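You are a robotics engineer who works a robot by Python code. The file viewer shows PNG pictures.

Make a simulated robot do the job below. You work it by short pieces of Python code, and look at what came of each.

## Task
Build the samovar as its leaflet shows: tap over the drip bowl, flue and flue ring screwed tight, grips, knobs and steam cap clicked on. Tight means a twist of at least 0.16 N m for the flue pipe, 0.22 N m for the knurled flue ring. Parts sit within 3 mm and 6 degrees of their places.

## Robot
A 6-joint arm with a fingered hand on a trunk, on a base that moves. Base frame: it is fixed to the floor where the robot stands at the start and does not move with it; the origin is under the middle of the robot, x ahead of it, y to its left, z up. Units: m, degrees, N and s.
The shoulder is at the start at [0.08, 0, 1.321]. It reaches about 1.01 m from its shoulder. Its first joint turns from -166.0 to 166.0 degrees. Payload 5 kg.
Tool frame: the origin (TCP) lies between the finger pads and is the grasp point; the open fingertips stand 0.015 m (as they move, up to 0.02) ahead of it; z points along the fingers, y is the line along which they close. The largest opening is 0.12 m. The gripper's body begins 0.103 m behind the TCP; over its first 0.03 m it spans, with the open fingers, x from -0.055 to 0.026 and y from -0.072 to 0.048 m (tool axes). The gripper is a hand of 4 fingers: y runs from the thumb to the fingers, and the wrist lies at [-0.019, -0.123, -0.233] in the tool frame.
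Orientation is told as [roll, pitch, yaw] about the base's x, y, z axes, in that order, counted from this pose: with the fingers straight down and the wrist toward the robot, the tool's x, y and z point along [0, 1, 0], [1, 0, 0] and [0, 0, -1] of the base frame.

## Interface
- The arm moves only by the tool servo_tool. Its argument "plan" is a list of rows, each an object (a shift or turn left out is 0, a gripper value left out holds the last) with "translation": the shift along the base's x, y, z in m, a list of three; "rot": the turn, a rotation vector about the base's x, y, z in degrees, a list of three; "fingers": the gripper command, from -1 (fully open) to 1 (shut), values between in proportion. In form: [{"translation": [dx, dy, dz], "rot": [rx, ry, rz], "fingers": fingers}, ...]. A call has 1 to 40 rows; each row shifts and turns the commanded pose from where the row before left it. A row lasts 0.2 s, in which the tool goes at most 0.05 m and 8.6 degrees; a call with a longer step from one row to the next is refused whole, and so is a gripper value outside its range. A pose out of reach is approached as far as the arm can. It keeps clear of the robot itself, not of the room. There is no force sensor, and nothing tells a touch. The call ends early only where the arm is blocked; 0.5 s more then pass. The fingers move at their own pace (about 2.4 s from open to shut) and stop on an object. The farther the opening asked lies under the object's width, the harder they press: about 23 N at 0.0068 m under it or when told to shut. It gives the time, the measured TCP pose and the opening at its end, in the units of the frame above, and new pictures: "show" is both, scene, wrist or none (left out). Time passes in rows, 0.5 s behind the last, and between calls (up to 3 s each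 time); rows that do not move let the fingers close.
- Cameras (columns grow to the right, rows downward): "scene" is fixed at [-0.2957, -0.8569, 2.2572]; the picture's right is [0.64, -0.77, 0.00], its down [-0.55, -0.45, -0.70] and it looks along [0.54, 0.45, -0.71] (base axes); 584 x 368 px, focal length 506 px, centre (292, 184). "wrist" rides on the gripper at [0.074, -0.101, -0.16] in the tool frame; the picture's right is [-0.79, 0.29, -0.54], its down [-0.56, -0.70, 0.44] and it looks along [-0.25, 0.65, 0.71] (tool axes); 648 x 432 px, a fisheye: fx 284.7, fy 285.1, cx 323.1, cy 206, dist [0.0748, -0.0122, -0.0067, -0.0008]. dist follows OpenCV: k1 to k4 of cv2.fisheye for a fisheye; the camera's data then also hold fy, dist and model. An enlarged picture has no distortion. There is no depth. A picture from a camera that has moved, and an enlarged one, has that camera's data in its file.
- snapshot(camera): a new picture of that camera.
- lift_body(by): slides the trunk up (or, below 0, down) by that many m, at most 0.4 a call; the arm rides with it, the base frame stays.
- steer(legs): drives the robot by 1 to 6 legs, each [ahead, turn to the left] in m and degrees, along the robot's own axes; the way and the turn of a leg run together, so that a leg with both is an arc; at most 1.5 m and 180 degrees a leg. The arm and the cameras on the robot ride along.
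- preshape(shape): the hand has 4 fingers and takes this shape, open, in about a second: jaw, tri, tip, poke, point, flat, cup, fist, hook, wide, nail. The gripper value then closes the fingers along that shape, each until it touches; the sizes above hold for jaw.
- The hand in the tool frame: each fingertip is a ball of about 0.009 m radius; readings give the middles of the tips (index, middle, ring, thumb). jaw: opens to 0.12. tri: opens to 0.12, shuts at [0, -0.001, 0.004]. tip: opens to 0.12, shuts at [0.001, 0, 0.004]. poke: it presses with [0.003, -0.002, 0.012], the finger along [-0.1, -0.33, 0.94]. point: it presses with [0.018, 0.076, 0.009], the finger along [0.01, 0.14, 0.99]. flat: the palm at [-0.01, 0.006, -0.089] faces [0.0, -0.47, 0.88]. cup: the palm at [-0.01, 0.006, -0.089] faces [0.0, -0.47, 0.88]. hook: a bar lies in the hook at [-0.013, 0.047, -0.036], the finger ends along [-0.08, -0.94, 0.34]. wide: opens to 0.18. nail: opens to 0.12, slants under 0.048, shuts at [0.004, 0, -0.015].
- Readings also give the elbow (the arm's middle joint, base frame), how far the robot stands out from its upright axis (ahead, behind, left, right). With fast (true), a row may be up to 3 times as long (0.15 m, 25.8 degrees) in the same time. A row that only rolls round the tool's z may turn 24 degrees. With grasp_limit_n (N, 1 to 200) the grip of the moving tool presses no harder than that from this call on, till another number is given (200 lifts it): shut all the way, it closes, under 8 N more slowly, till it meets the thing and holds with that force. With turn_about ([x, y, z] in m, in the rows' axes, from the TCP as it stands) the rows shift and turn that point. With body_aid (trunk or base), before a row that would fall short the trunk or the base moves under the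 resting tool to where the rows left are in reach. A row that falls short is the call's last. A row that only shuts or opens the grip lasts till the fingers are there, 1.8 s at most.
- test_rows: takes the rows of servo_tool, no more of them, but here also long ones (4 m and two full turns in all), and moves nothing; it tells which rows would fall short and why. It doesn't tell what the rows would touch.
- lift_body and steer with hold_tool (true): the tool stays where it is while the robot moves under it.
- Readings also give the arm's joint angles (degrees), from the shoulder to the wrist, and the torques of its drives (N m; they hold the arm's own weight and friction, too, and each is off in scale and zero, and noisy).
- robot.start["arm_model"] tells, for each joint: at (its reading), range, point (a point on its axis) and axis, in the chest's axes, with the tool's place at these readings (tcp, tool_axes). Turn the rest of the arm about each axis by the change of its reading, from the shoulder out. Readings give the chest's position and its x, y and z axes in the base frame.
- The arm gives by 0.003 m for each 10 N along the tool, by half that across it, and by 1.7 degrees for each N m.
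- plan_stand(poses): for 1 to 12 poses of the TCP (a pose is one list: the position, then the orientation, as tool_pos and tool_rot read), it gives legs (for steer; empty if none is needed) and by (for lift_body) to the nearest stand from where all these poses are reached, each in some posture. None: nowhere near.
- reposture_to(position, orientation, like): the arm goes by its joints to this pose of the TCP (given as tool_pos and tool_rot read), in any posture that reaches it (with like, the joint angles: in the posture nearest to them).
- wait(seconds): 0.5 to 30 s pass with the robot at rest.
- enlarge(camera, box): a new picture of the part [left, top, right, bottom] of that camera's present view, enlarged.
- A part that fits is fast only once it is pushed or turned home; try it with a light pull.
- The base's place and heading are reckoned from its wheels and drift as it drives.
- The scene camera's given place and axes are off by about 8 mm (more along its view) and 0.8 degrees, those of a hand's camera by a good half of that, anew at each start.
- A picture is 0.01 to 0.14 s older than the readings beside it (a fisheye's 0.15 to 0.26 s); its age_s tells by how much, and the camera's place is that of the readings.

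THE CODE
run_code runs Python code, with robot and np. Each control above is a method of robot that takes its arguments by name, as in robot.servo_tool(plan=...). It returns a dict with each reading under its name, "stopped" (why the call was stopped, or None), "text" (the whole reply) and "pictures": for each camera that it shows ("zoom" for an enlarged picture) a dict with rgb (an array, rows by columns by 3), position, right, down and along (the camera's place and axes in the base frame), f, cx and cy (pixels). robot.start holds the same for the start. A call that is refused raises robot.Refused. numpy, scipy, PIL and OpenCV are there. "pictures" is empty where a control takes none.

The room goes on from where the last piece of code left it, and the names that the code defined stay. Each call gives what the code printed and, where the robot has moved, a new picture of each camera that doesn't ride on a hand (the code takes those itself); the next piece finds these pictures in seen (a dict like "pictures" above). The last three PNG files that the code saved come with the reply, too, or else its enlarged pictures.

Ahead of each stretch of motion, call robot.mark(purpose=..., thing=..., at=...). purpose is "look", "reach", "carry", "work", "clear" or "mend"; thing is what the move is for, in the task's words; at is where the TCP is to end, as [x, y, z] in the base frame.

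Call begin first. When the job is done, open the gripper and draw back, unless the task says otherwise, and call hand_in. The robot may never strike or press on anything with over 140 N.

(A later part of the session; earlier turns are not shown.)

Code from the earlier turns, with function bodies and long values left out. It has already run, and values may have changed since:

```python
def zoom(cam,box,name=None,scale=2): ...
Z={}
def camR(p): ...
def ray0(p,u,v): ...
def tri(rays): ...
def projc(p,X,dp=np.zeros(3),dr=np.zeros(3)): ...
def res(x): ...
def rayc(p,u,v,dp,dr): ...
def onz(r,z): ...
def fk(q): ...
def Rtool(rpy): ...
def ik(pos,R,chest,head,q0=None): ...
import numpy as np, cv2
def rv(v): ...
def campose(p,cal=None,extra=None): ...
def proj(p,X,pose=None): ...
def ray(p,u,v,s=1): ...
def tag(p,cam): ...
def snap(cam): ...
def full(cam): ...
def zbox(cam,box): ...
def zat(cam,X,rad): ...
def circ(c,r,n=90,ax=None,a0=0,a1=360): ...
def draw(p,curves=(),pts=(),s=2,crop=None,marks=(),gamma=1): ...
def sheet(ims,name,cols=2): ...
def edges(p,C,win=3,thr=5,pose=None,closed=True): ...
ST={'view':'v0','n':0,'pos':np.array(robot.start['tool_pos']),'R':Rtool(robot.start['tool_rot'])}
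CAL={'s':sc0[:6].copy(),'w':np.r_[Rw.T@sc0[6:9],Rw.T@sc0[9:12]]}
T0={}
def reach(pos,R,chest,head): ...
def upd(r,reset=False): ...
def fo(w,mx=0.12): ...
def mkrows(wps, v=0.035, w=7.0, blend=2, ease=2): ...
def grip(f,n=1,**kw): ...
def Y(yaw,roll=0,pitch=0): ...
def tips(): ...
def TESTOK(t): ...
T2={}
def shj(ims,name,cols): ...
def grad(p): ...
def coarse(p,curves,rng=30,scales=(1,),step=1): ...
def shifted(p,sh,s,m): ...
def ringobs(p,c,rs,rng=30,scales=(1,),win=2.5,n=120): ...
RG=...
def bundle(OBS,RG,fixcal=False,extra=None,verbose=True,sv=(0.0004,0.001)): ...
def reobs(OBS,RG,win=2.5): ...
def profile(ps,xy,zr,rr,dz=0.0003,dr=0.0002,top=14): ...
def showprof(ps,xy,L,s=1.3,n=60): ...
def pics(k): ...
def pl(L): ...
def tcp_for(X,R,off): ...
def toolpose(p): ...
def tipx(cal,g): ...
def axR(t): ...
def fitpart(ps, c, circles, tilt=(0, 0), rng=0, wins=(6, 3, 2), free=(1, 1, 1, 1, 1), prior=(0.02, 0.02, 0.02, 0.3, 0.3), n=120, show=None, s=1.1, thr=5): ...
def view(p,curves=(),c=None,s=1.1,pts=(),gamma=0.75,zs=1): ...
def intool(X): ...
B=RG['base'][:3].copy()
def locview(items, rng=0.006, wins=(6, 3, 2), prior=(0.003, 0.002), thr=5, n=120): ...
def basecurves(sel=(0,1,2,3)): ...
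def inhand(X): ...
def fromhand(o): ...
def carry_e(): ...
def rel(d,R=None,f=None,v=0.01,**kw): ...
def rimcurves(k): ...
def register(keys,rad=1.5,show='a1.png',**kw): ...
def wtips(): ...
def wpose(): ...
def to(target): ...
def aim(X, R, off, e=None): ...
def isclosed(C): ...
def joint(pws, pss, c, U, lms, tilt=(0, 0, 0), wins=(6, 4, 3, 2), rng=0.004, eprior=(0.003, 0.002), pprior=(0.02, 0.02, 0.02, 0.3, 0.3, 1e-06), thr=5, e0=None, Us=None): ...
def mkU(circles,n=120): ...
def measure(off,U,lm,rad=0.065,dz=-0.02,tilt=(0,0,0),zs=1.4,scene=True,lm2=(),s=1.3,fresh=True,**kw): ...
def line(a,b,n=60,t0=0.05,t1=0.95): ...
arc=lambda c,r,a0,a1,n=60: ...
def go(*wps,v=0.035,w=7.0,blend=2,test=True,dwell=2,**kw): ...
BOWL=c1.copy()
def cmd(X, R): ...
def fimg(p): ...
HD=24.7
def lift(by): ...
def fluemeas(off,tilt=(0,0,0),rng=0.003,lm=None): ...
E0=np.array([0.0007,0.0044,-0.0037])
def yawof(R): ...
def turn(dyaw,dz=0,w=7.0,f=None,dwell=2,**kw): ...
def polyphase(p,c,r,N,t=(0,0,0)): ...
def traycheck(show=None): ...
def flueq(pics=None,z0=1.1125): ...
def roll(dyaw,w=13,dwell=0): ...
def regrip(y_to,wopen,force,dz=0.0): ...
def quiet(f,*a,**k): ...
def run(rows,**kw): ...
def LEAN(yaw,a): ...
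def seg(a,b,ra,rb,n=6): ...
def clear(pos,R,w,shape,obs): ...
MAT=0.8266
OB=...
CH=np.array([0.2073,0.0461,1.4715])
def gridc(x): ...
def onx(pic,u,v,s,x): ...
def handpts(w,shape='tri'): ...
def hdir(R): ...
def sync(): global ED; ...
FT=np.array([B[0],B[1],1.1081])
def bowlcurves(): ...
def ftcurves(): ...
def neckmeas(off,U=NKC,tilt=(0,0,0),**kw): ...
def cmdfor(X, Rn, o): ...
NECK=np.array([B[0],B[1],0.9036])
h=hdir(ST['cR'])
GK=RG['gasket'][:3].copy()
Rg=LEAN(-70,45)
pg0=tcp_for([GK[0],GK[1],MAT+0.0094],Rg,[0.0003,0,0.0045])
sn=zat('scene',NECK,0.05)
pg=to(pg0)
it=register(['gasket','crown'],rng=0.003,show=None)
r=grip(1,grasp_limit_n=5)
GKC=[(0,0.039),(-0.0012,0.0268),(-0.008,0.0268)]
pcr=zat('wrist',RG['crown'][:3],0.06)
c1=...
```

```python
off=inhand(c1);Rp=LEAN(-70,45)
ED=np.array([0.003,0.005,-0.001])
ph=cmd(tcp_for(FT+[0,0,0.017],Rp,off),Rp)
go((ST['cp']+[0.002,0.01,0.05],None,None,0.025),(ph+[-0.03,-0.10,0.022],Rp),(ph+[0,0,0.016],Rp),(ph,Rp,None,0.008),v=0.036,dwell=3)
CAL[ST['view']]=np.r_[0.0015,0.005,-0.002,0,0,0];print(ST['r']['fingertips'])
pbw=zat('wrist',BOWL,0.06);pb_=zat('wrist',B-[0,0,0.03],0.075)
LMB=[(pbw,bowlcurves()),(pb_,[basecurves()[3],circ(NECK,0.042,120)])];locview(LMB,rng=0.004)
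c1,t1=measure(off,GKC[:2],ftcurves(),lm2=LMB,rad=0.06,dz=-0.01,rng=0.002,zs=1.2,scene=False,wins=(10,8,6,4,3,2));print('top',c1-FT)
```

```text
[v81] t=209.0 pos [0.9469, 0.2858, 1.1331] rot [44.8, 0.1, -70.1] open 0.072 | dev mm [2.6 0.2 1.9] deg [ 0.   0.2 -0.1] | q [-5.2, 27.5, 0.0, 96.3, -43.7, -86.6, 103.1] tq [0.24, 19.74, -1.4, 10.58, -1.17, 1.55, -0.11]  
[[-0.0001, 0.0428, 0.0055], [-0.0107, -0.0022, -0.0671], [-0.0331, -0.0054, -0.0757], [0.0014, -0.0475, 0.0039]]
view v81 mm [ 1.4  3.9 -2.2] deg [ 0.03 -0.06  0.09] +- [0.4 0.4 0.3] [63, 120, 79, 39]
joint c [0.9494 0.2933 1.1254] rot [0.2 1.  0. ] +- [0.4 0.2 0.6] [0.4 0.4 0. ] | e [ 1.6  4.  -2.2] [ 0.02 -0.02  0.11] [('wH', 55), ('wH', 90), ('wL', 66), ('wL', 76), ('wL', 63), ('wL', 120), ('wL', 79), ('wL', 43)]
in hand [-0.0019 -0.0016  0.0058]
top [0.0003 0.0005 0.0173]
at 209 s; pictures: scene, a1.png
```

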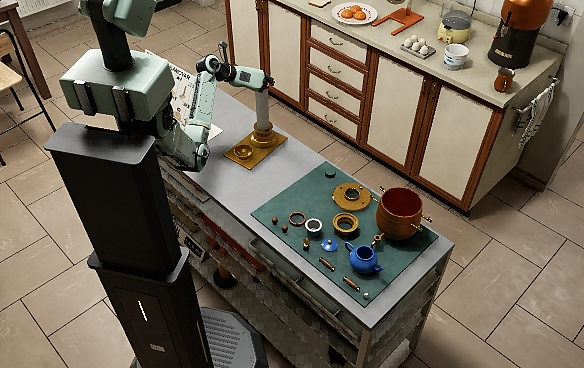

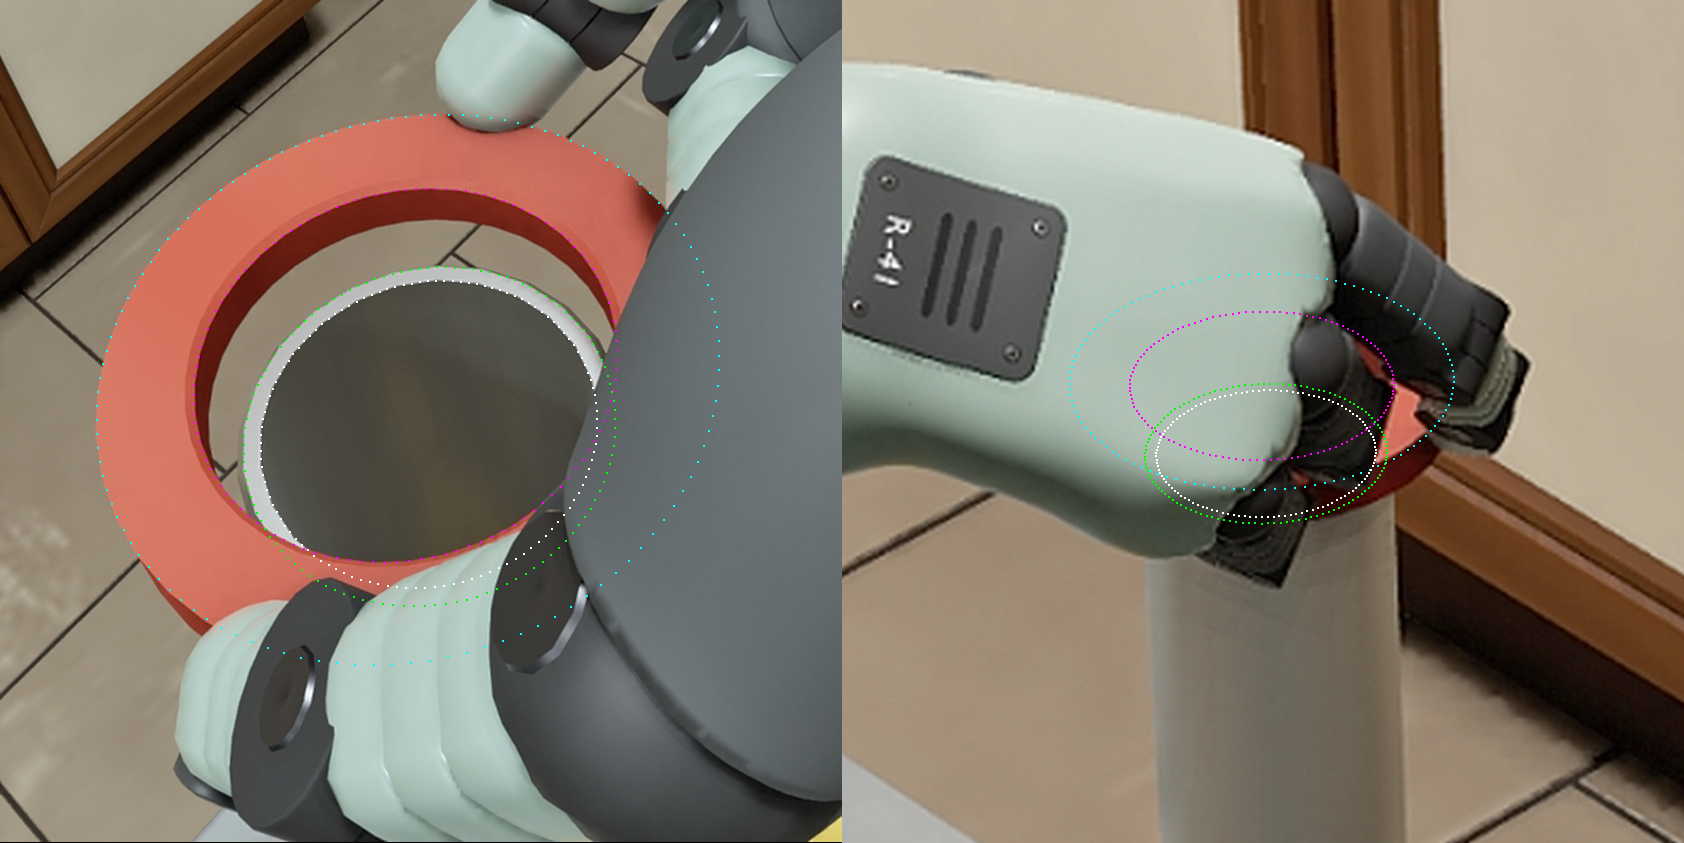

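```python
off=inhand(c1)
go((ST['cp']+[-0.0003,-0.0005,-0.005],None),(ST['cp']+[-0.0003,-0.0005,-0.04],None),v=0.006,dwell=2)
def gaskmeas(off,U=GKC[:2],tilt=(0,0,0),**kw):
    carry_e();pbw=zat('wrist',BOWL,0.06);pb_=zat('wrist',B-[0,0,0.03],0.075)
    LMB=[(pbw,bowlcurves()),(pb_,[basecurves()[3],circ(NECK,0.042,120)])];locview(LMB,rng=0.003)
    c,t=measure(off,U,[],lm2=LMB,rad=0.065,dz=-0.005,rng=0.002,zs=1.2,scene=False,wins=(10,8,6,4,3,2),tilt=tilt,**kw);print('c-axis',c-[B[0],B[1],0],ST['r']['fingertips']);return c,t
c1,t1=gaskmeas(off)
```

```text
[v82] t=211.3 pos [0.9452, 0.2863, 1.0931] rot [44.8, 0.1, -70.1] open 0.072 | dev mm [1.2 1.2 1.9] deg [ 0.   0.2 -0.1] | q [-5.1, 25.0, 0.0, 92.9, -44.0, -82.3, 107.1] tq [-0.15, 19.67, -0.72, 10.73, -1.35, 1.33, -0.09]  
view v82 mm [ 2.9  6.  -2. ] deg [ 0.06 -0.05  0.02] +- [0.4 0.4 0.3] [67, 107, 71, 33]
joint c [0.9503 0.2922 1.0826] rot [-2.4 -3.5 -0. ] +- [0.6 0.4 0.8] [0.8 0.8 0. ] | e [ 2.8  5.9 -2. ] [ 0.08 -0.08  0.02] [('wH', 29), ('wH', 29), ('wL', 66), ('wL', 107), ('wL', 71), ('wL', 34)]
in hand [-0.0025 -0.0014  0.008 ]
c-axis [ 0.0011 -0.0005  1.0826] [[-0.0001, 0.0428, 0.0055], [-0.0107, -0.0022, -0.0671], [-0.0331, -0.0054, -0.0757], [0.0006, -0.0464, 0.0046]]
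at 211 s; pictures: scene, a1.png
```

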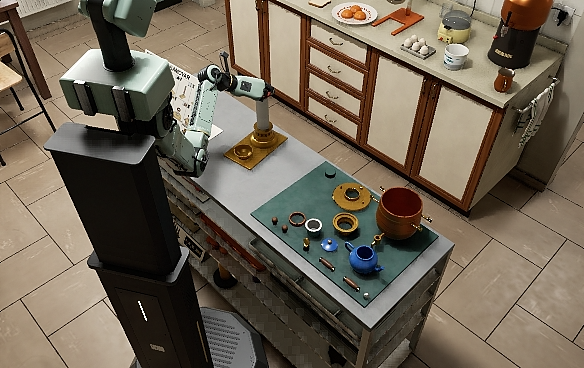

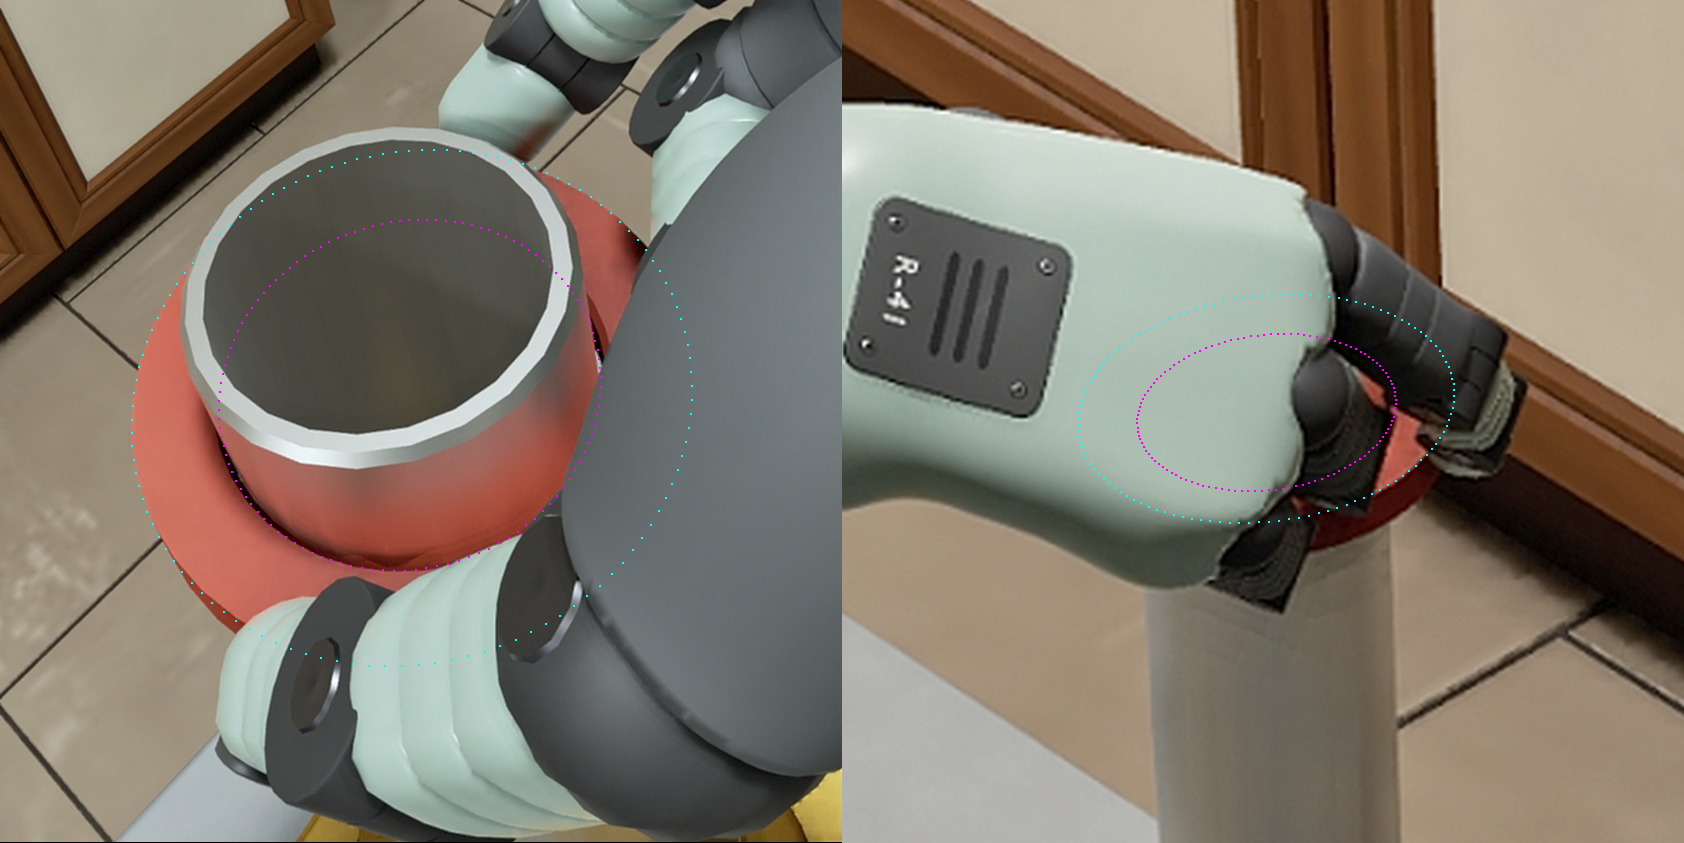

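```python
zc=fromhand(off)[2];print(zc)
go((ST['cp']+[0,-0.0008,0.925-zc],None,None,0.015),(ST['cp']+[0,-0.0008,0.9135-zc],None,None,0.005),dwell=2)
c1,t1=gaskmeas(off)
```

```text
1.084555798473701
[v83] t=214.8 pos [0.9444, 0.2825, 0.9272] rot [45.3, 0.2, -70.0] open 0.0585 | dev mm [ 0.4 -1.8  7.1] deg [ 0.3 -0.2 -0. ] | q [-4.9, 21.2, 0.0, 70.5, -49.9, -63.9, 127.2] tq [-2.76, 12.17, -1.29, 6.06, 0.72, 0.62, -0.49]  
view v83 mm [ 1.6  5.1 -3.4] deg [ 0.08 -0.02  0.  ] +- [0.1 0.2 0.2] [101, 104, 57, 8]
joint c [0.9514 0.2922 0.917 ] rot [-3.6  2.8  0. ] +- [0.5 0.3 0.8] [1.1 1.  0. ] | e [ 1.6  5.  -3.4] [ 0.15 -0.03  0.  ] [('wH', 25), ('wH', 18), ('wL', 101), ('wL', 104), ('wL', 57), ('wL', 11)]
in hand [-0.001  -0.0033  0.0101]
c-axis [ 0.0022 -0.0006  0.917 ] [[0.001, 0.0392, 0.0052], [-0.0107, -0.0022, -0.0671], [-0.0331, -0.0054, -0.0757], [0.0025, -0.0369, 0.0029]]
at 215 s; pictures: scene, a1.png
```

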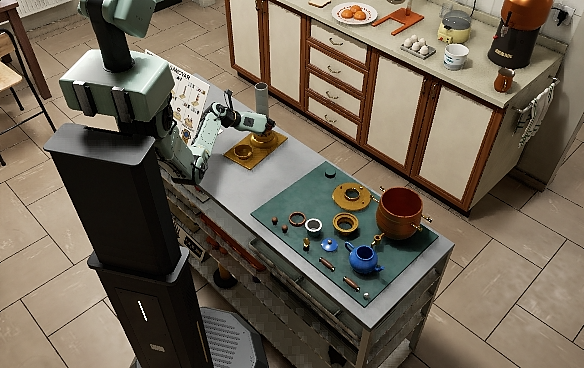

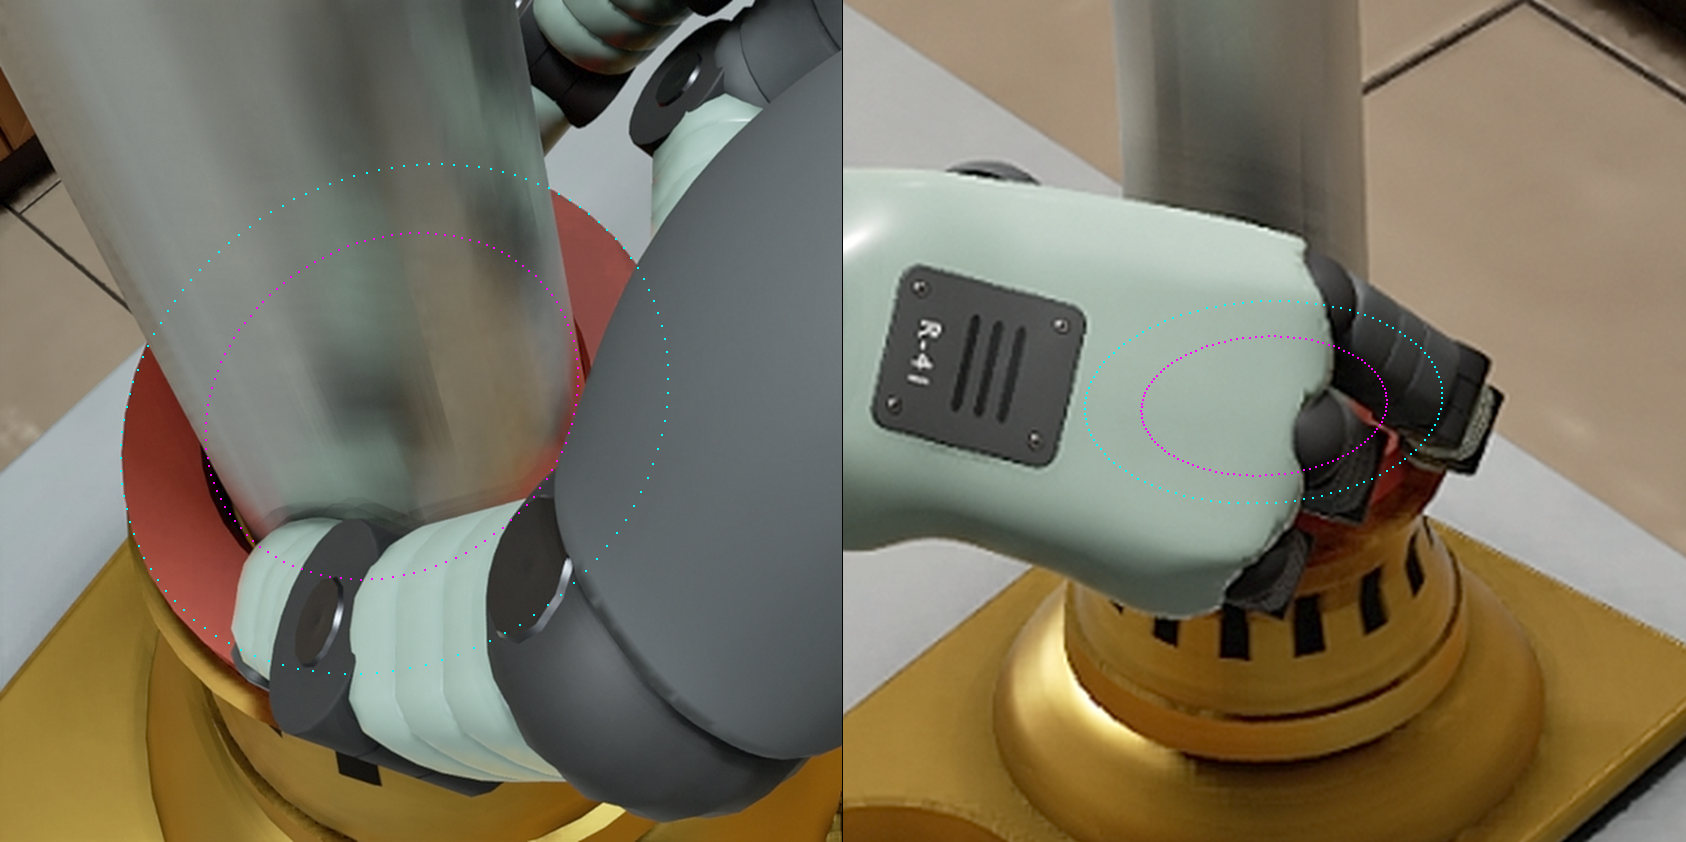

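```python
robot.mark(purpose='clear',thing='gasket',at=(ST['cp']+[-0.08,-0.03,0.07]).tolist())
h=hdir(ST['cR'])
go((ST['cp']+[0,0,0.012],None,fo(0.09),0.004),(ST['cp']-0.004*h+[0,0,0.024],None,None,0.006),(ST['cp']-0.08*h+[0,0,0.07],None),v=0.025,dwell=2)
CAL[ST['view']]=np.r_[0.002,0.005,-0.003,0,0,0]
pbw=zat('wrist',BOWL,0.06);pb_=zat('wrist',NECK,0.075)
LMB=[(pb_,[basecurves()[3],circ(NECK,0.042,120)])];locview(LMB,rng=0.003)
sn=zat('scene',NECK,0.05);c,t=fitpart([pb_,sn],NECK+[0,0,0.009],[(0,0.039),(-0.009,0.039)],rng=0.002,show='a1.png',s=1.3)
```

```text
[v84] t=217.5 pos [0.8696, 0.2573, 0.992] rot [44.8, 0.0, -70.1] open 0.0893 | dev mm [0.8 0.4 1.9] deg [-0.1  0.2 -0.1] | q [-6.9, 10.3, 0.0, 97.2, -46.3, -76.2, 115.7] tq [-0.68, 14.37, -0.25, 11.13, -1.5, 1.13, -0.12]  
view v84 mm [ 1.4  4.  -3.2] deg [ 0.1  -0.02  0.01] +- [0.4 0.3 0.8] [10, 58]
fit c [0.9491 0.2924 0.9125] tilt [-0.5  0.2] +- [0.2 0.1 0.2] [0.4 0.3] [('w', 82), ('w', 54), ('s', 67), ('s', 61)]
at 218 s; pictures: scene, a1.png
```

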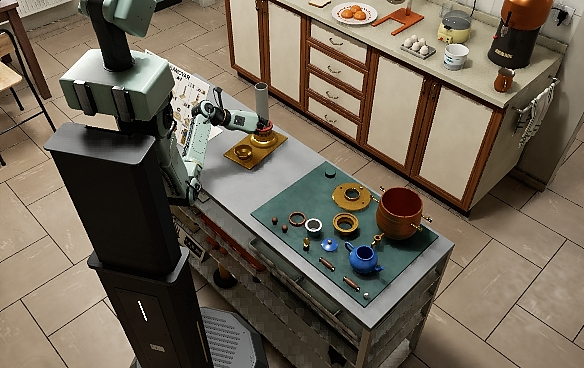

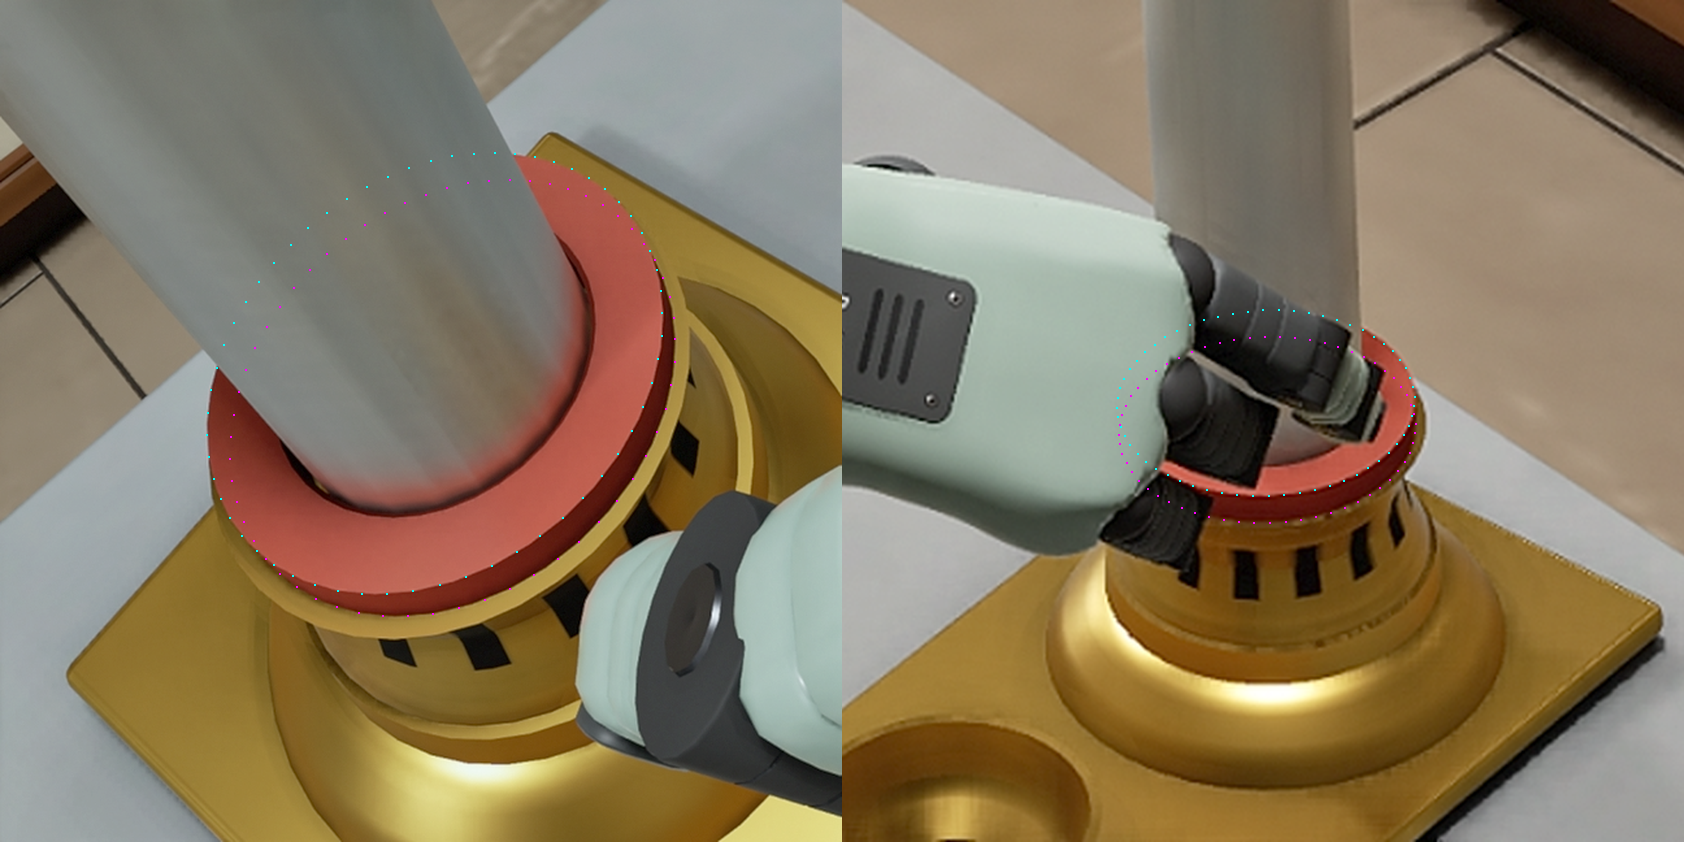

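```python
GASK=np.array([B[0],B[1],0.9125])
BD=RG['body'][:3].copy()
sb1=zat('scene',BD+[0,0,-0.02],0.1);sb2=zat('scene',[0.775,-0.40,0.87],0.05);sb3=zat('scene',[0.86,-0.51,0.95],0.05);sb4=zat('scene',[0.885,-0.32,0.95],0.05)
w3=tag(Z['w3'],'wrist');w3['view']='v0';w3['tcp']=T0['cup','wrist']['tcp']
draw(sb2,s=3,gamma=0.6,crop=[150,50,434,320]).save('a1.png')
sheet([draw(sb3,s=3,gamma=0.6,crop=[150,50,434,320]),draw(sb4,s=3,gamma=0.6,crop=[150,50,434,320])],'a2.png')
X,e=tri([ray(w3,720,951,2),ray(T2['body','scene'],(1090-1032)/0.7+108,(472-257)/0.7)]);print(X,e)
cT,_=fitpart([w3,sb2,T0['teapot','wrist'],it[1][0]],X,[(0,0.011),(0,0.0075)],rng=0.003,free=(1,1,1,0,0))
print(pl(profile([w3,sb2,T0['teapot','wrist'],it[1][0]],cT[:2],(0.84,0.89),(0.004,0.014),dr=0.0001,top=5)))
print(cT-BD,np.hypot(*(cT-BD)[:2]),np.degrees(np.arctan2(*(BD-cT)[1::-1])))
```

```text
[ 0.7597 -0.3991  0.88  ] [0.00045774771689809703, 0.00045774771689795327]
fit c [ 0.7603 -0.399   0.877 ] tilt [-0. -0.] +- [0.1 0.1 0.1] [0. 0.] [('w', 54), ('w', 102), ('s', 44), ('s', 99), ('w', 30), ('w', 61), ('w', 38), ('w', 84)]
[(0.8763, 0.007, 0.78), (0.8772, 0.0118, 0.72), (0.8799, 0.0098, 0.37), (0.8745, 0.0089, 0.37), (0.8493, 0.0118, 0.35)]
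[-0.1112  0.0141 -0.1013] 0.11211529658693152 -7.203248962986029
at 218 s; pictures: a1.png, a2.png
```

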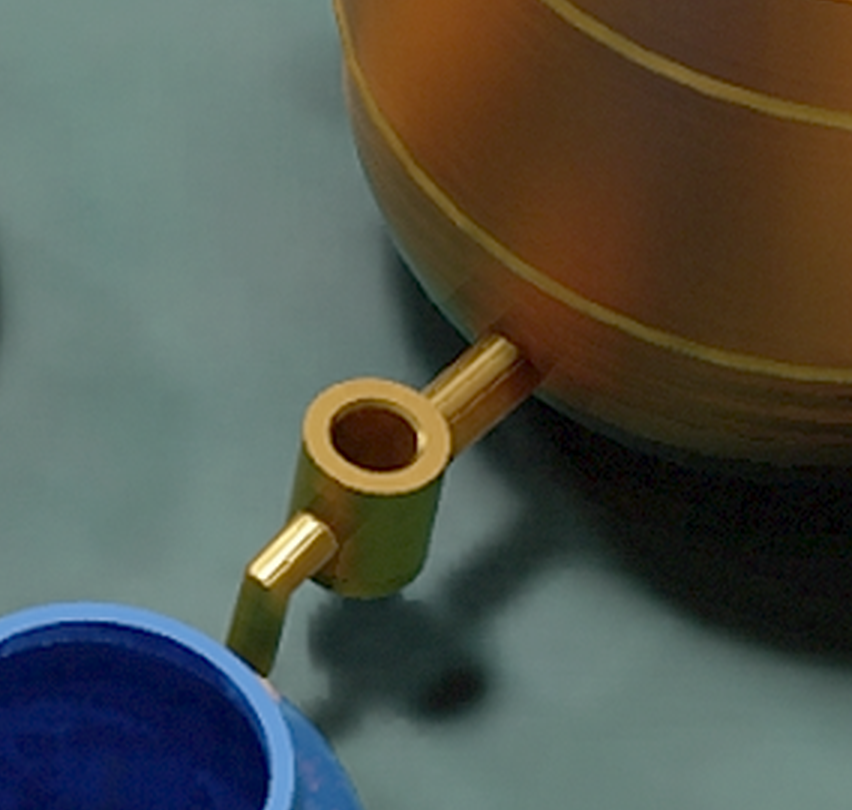

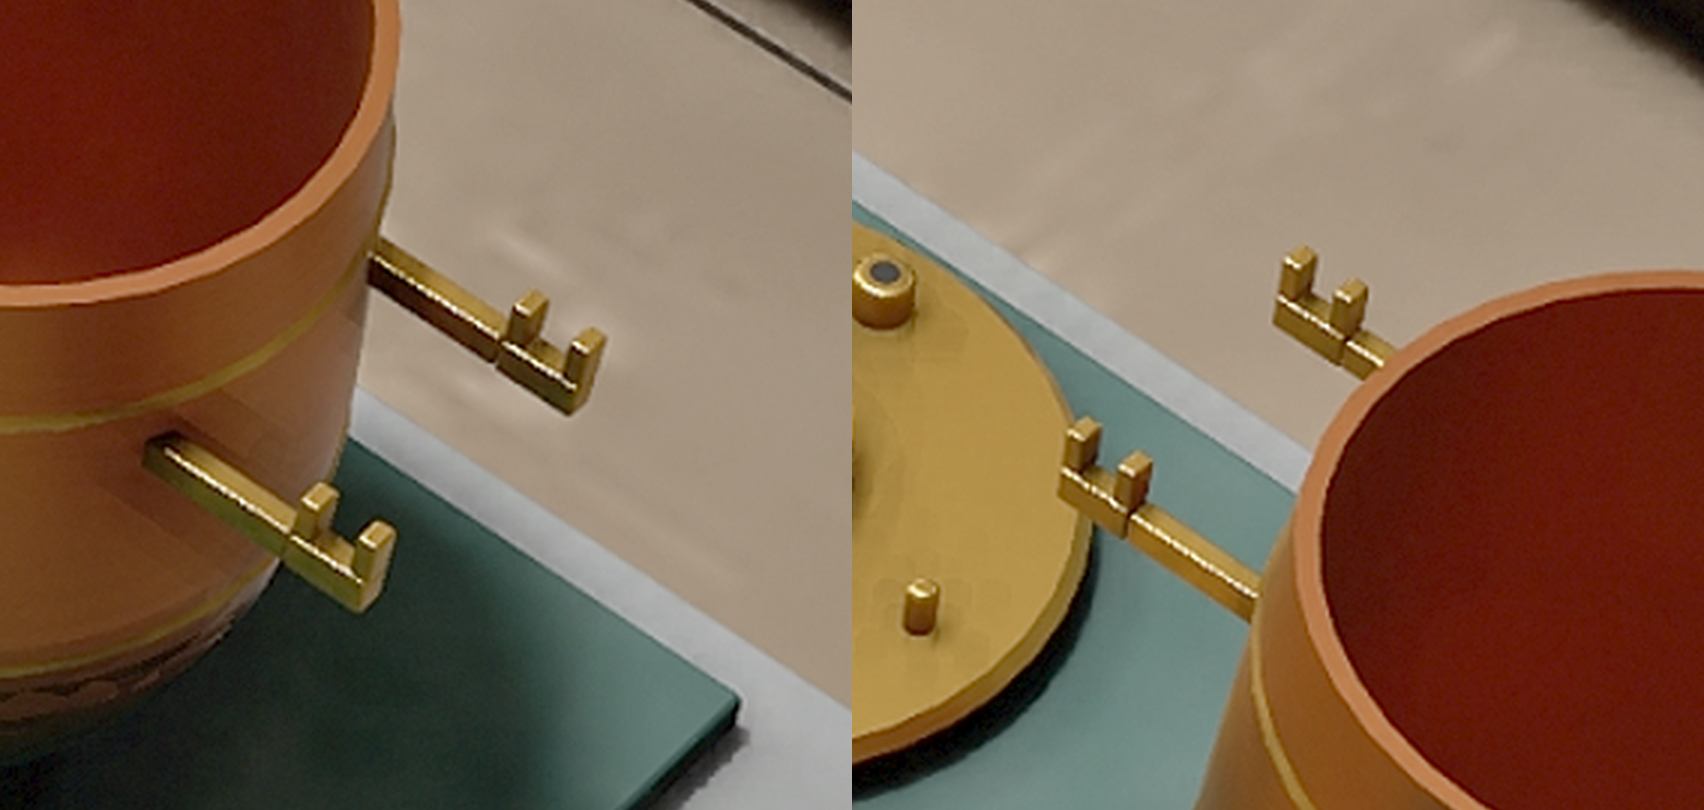

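```python
robot.mark(purpose='reach',thing='body',at=[BD[0],BD[1],0.955])
upd(robot.preshape(shape='wide'));print(ST['r']['fingertips'])
Rg=Y(-28);ED=np.array([0.003,0.002,-0.001])
for yaw in (-35,-28,-20):
    print(yaw,[(reach(X,Y(yw),CH,HD)[0].round().tolist(),round(reach(X,Y(yw),CH,HD)[1],4)) for X,yw in (([BD[0],BD[1],0.955],yaw),([B[0],B[1],1.26],yaw+9))])
pg0=tcp_for([BD[0],BD[1],0.955],Rg,[-0.007,0,0])
go(([0.85,0.12,1.05],LEAN(-58,32)),([0.86,-0.28,1.06],LEAN(-32,4)),(cmd(pg0+[0,0,0.08],Rg),Rg),(cmd(pg0+[0,0,0.05],Rg),Rg,None,0.02),v=0.042,dwell=3)
CAL[ST['view']]=np.r_[0.003,0.002,-0.003,0,0,0]
it=register(['body','teapot'],rad=1.25,rng=0.004);print(ST['r']['fingertips'])
view(zat('scene',BD+[0,0,0.02],0.13),pts=wtips(),s=1.6).save('a2.png')
```

```text
[v85] t=218.4 pos [0.8697, 0.2572, 0.9921] rot [44.8, 0.0, -70.1] open 0.1779 | dev mm [0.9 0.3 2. ] deg [-0.1  0.2 -0.1] | q [-6.9, 10.3, 0.0, 97.2, -46.3, -76.1, 115.7] tq [-0.46, 14.61, -2.07, 11.98, -1.53, 1.01, -0.38]  
[[0.0072, 0.0975, -0.0172], [-0.0154, 0.0917, -0.0151], [-0.0372, 0.0903, -0.0164], [0.0015, -0.0995, -0.0176]]
-35 [([67.0, 43.0, 0.0, 51.0, 5.0, -57.0, -9.0], np.float64(0.0)), ([0.0, 54.0, 0.0, 85.0, -30.0, -110.0, 33.0], np.float64(0.0))]
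-28 [([68.0, 45.0, 0.0, 48.0, 11.0, -57.0, -19.0], np.float64(0.0)), ([1.0, 53.0, 0.0, 87.0, -25.0, -109.0, 27.0], np.float64(0.0))]
-20 [([70.0, 47.0, 0.0, 44.0, 17.0, -58.0, -30.0], np.float64(0.0)), ([3.0, 52.0, 0.0, 89.0, -20.0, -108.0, 21.0], np.float64(0.0))]
[v86] t=223.2 pos [0.8734, -0.4078, 1.0079] rot [0.2, 0.0, -28.2] open 0.1799 | dev mm [1.6 1.  1.9] deg [ 0.2 -0.1 -0.2] | q [67.9, 44.3, 0.0, 57.9, 9.9, -66.5, -16.1] tq [-0.21, 26.2, -0.91, 12.94, 0.62, 1.54, 0.0]  
Traceback (most recent call last):
  File "code85", line 10, in <module>
    it=register(['body','teapot'],rad=1.25,rng=0.004);print(ST['r']['fingertips'])
  File "code30", line 8, in register
    carry_e();it=[(zat('wrist',RG[k][:3],max(RG[k][3]*rad,0.025)),rimcurves(k)) for k in keys];e=locview(it,**kw)
                   ~~~^^^^^^^^^^^^^^^^^^^^^^^^^^^^^^^^^^^^^^^^^^^
Refused: 474 is not a number from 0 to 432
at 223 s; pictures: scene, 591_zoom.png
```

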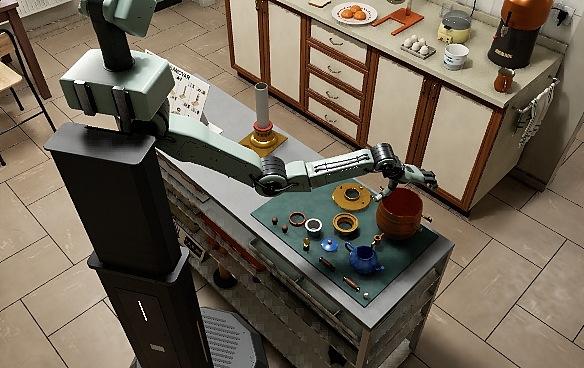

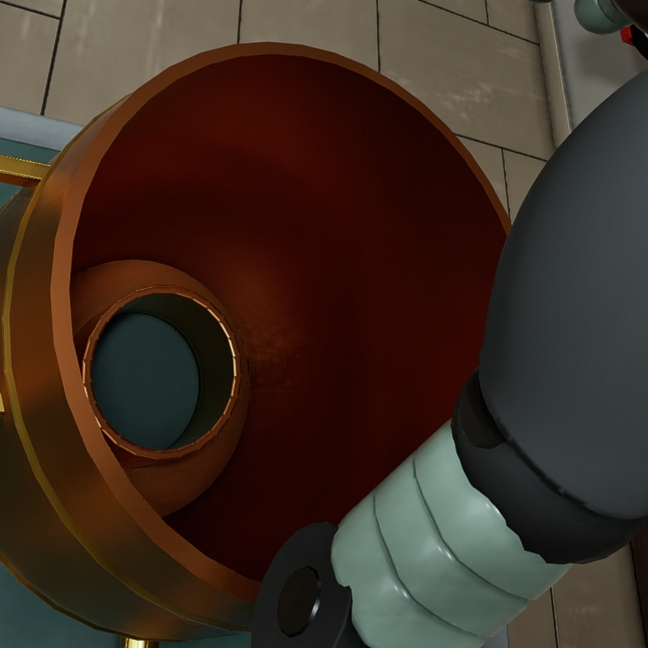

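```python
import inspect
CAL[ST['view']]=np.r_[E0,0,0,0]
it=register(['body'],rad=1.25,rng=0.004)
print(CAL[ST['view']], wtips())
from PIL import Image
Image.fromarray(robot.snapshot(camera='wrist')['pictures']['wrist']['rgb']).resize((1296,864)).save('a2.png')
Image.fromarray(robot.snapshot(camera='scene')['pictures']['scene']['rgb']).resize((1168,736)).save('a3.png')
```

```text
view v86 mm [ 1.9  3.2 -2.8] deg [ 0.02 -0.01  0.  ] +- [0.2 0.1 0.3] [76, 79]
hand at [ 0.8748 -0.4072  1.0052]
[ 0.0019  0.0032 -0.0028  0.0003 -0.0001  0.    ] [[ 0.9643 -0.4464  1.0245]
 [ 0.9546 -0.4673  1.0242]
 [ 0.9456 -0.4858  1.0282]
 [ 0.7868 -0.3598  1.0245]]
at 223 s; pictures: a1.png, a2.png, a3.png
```

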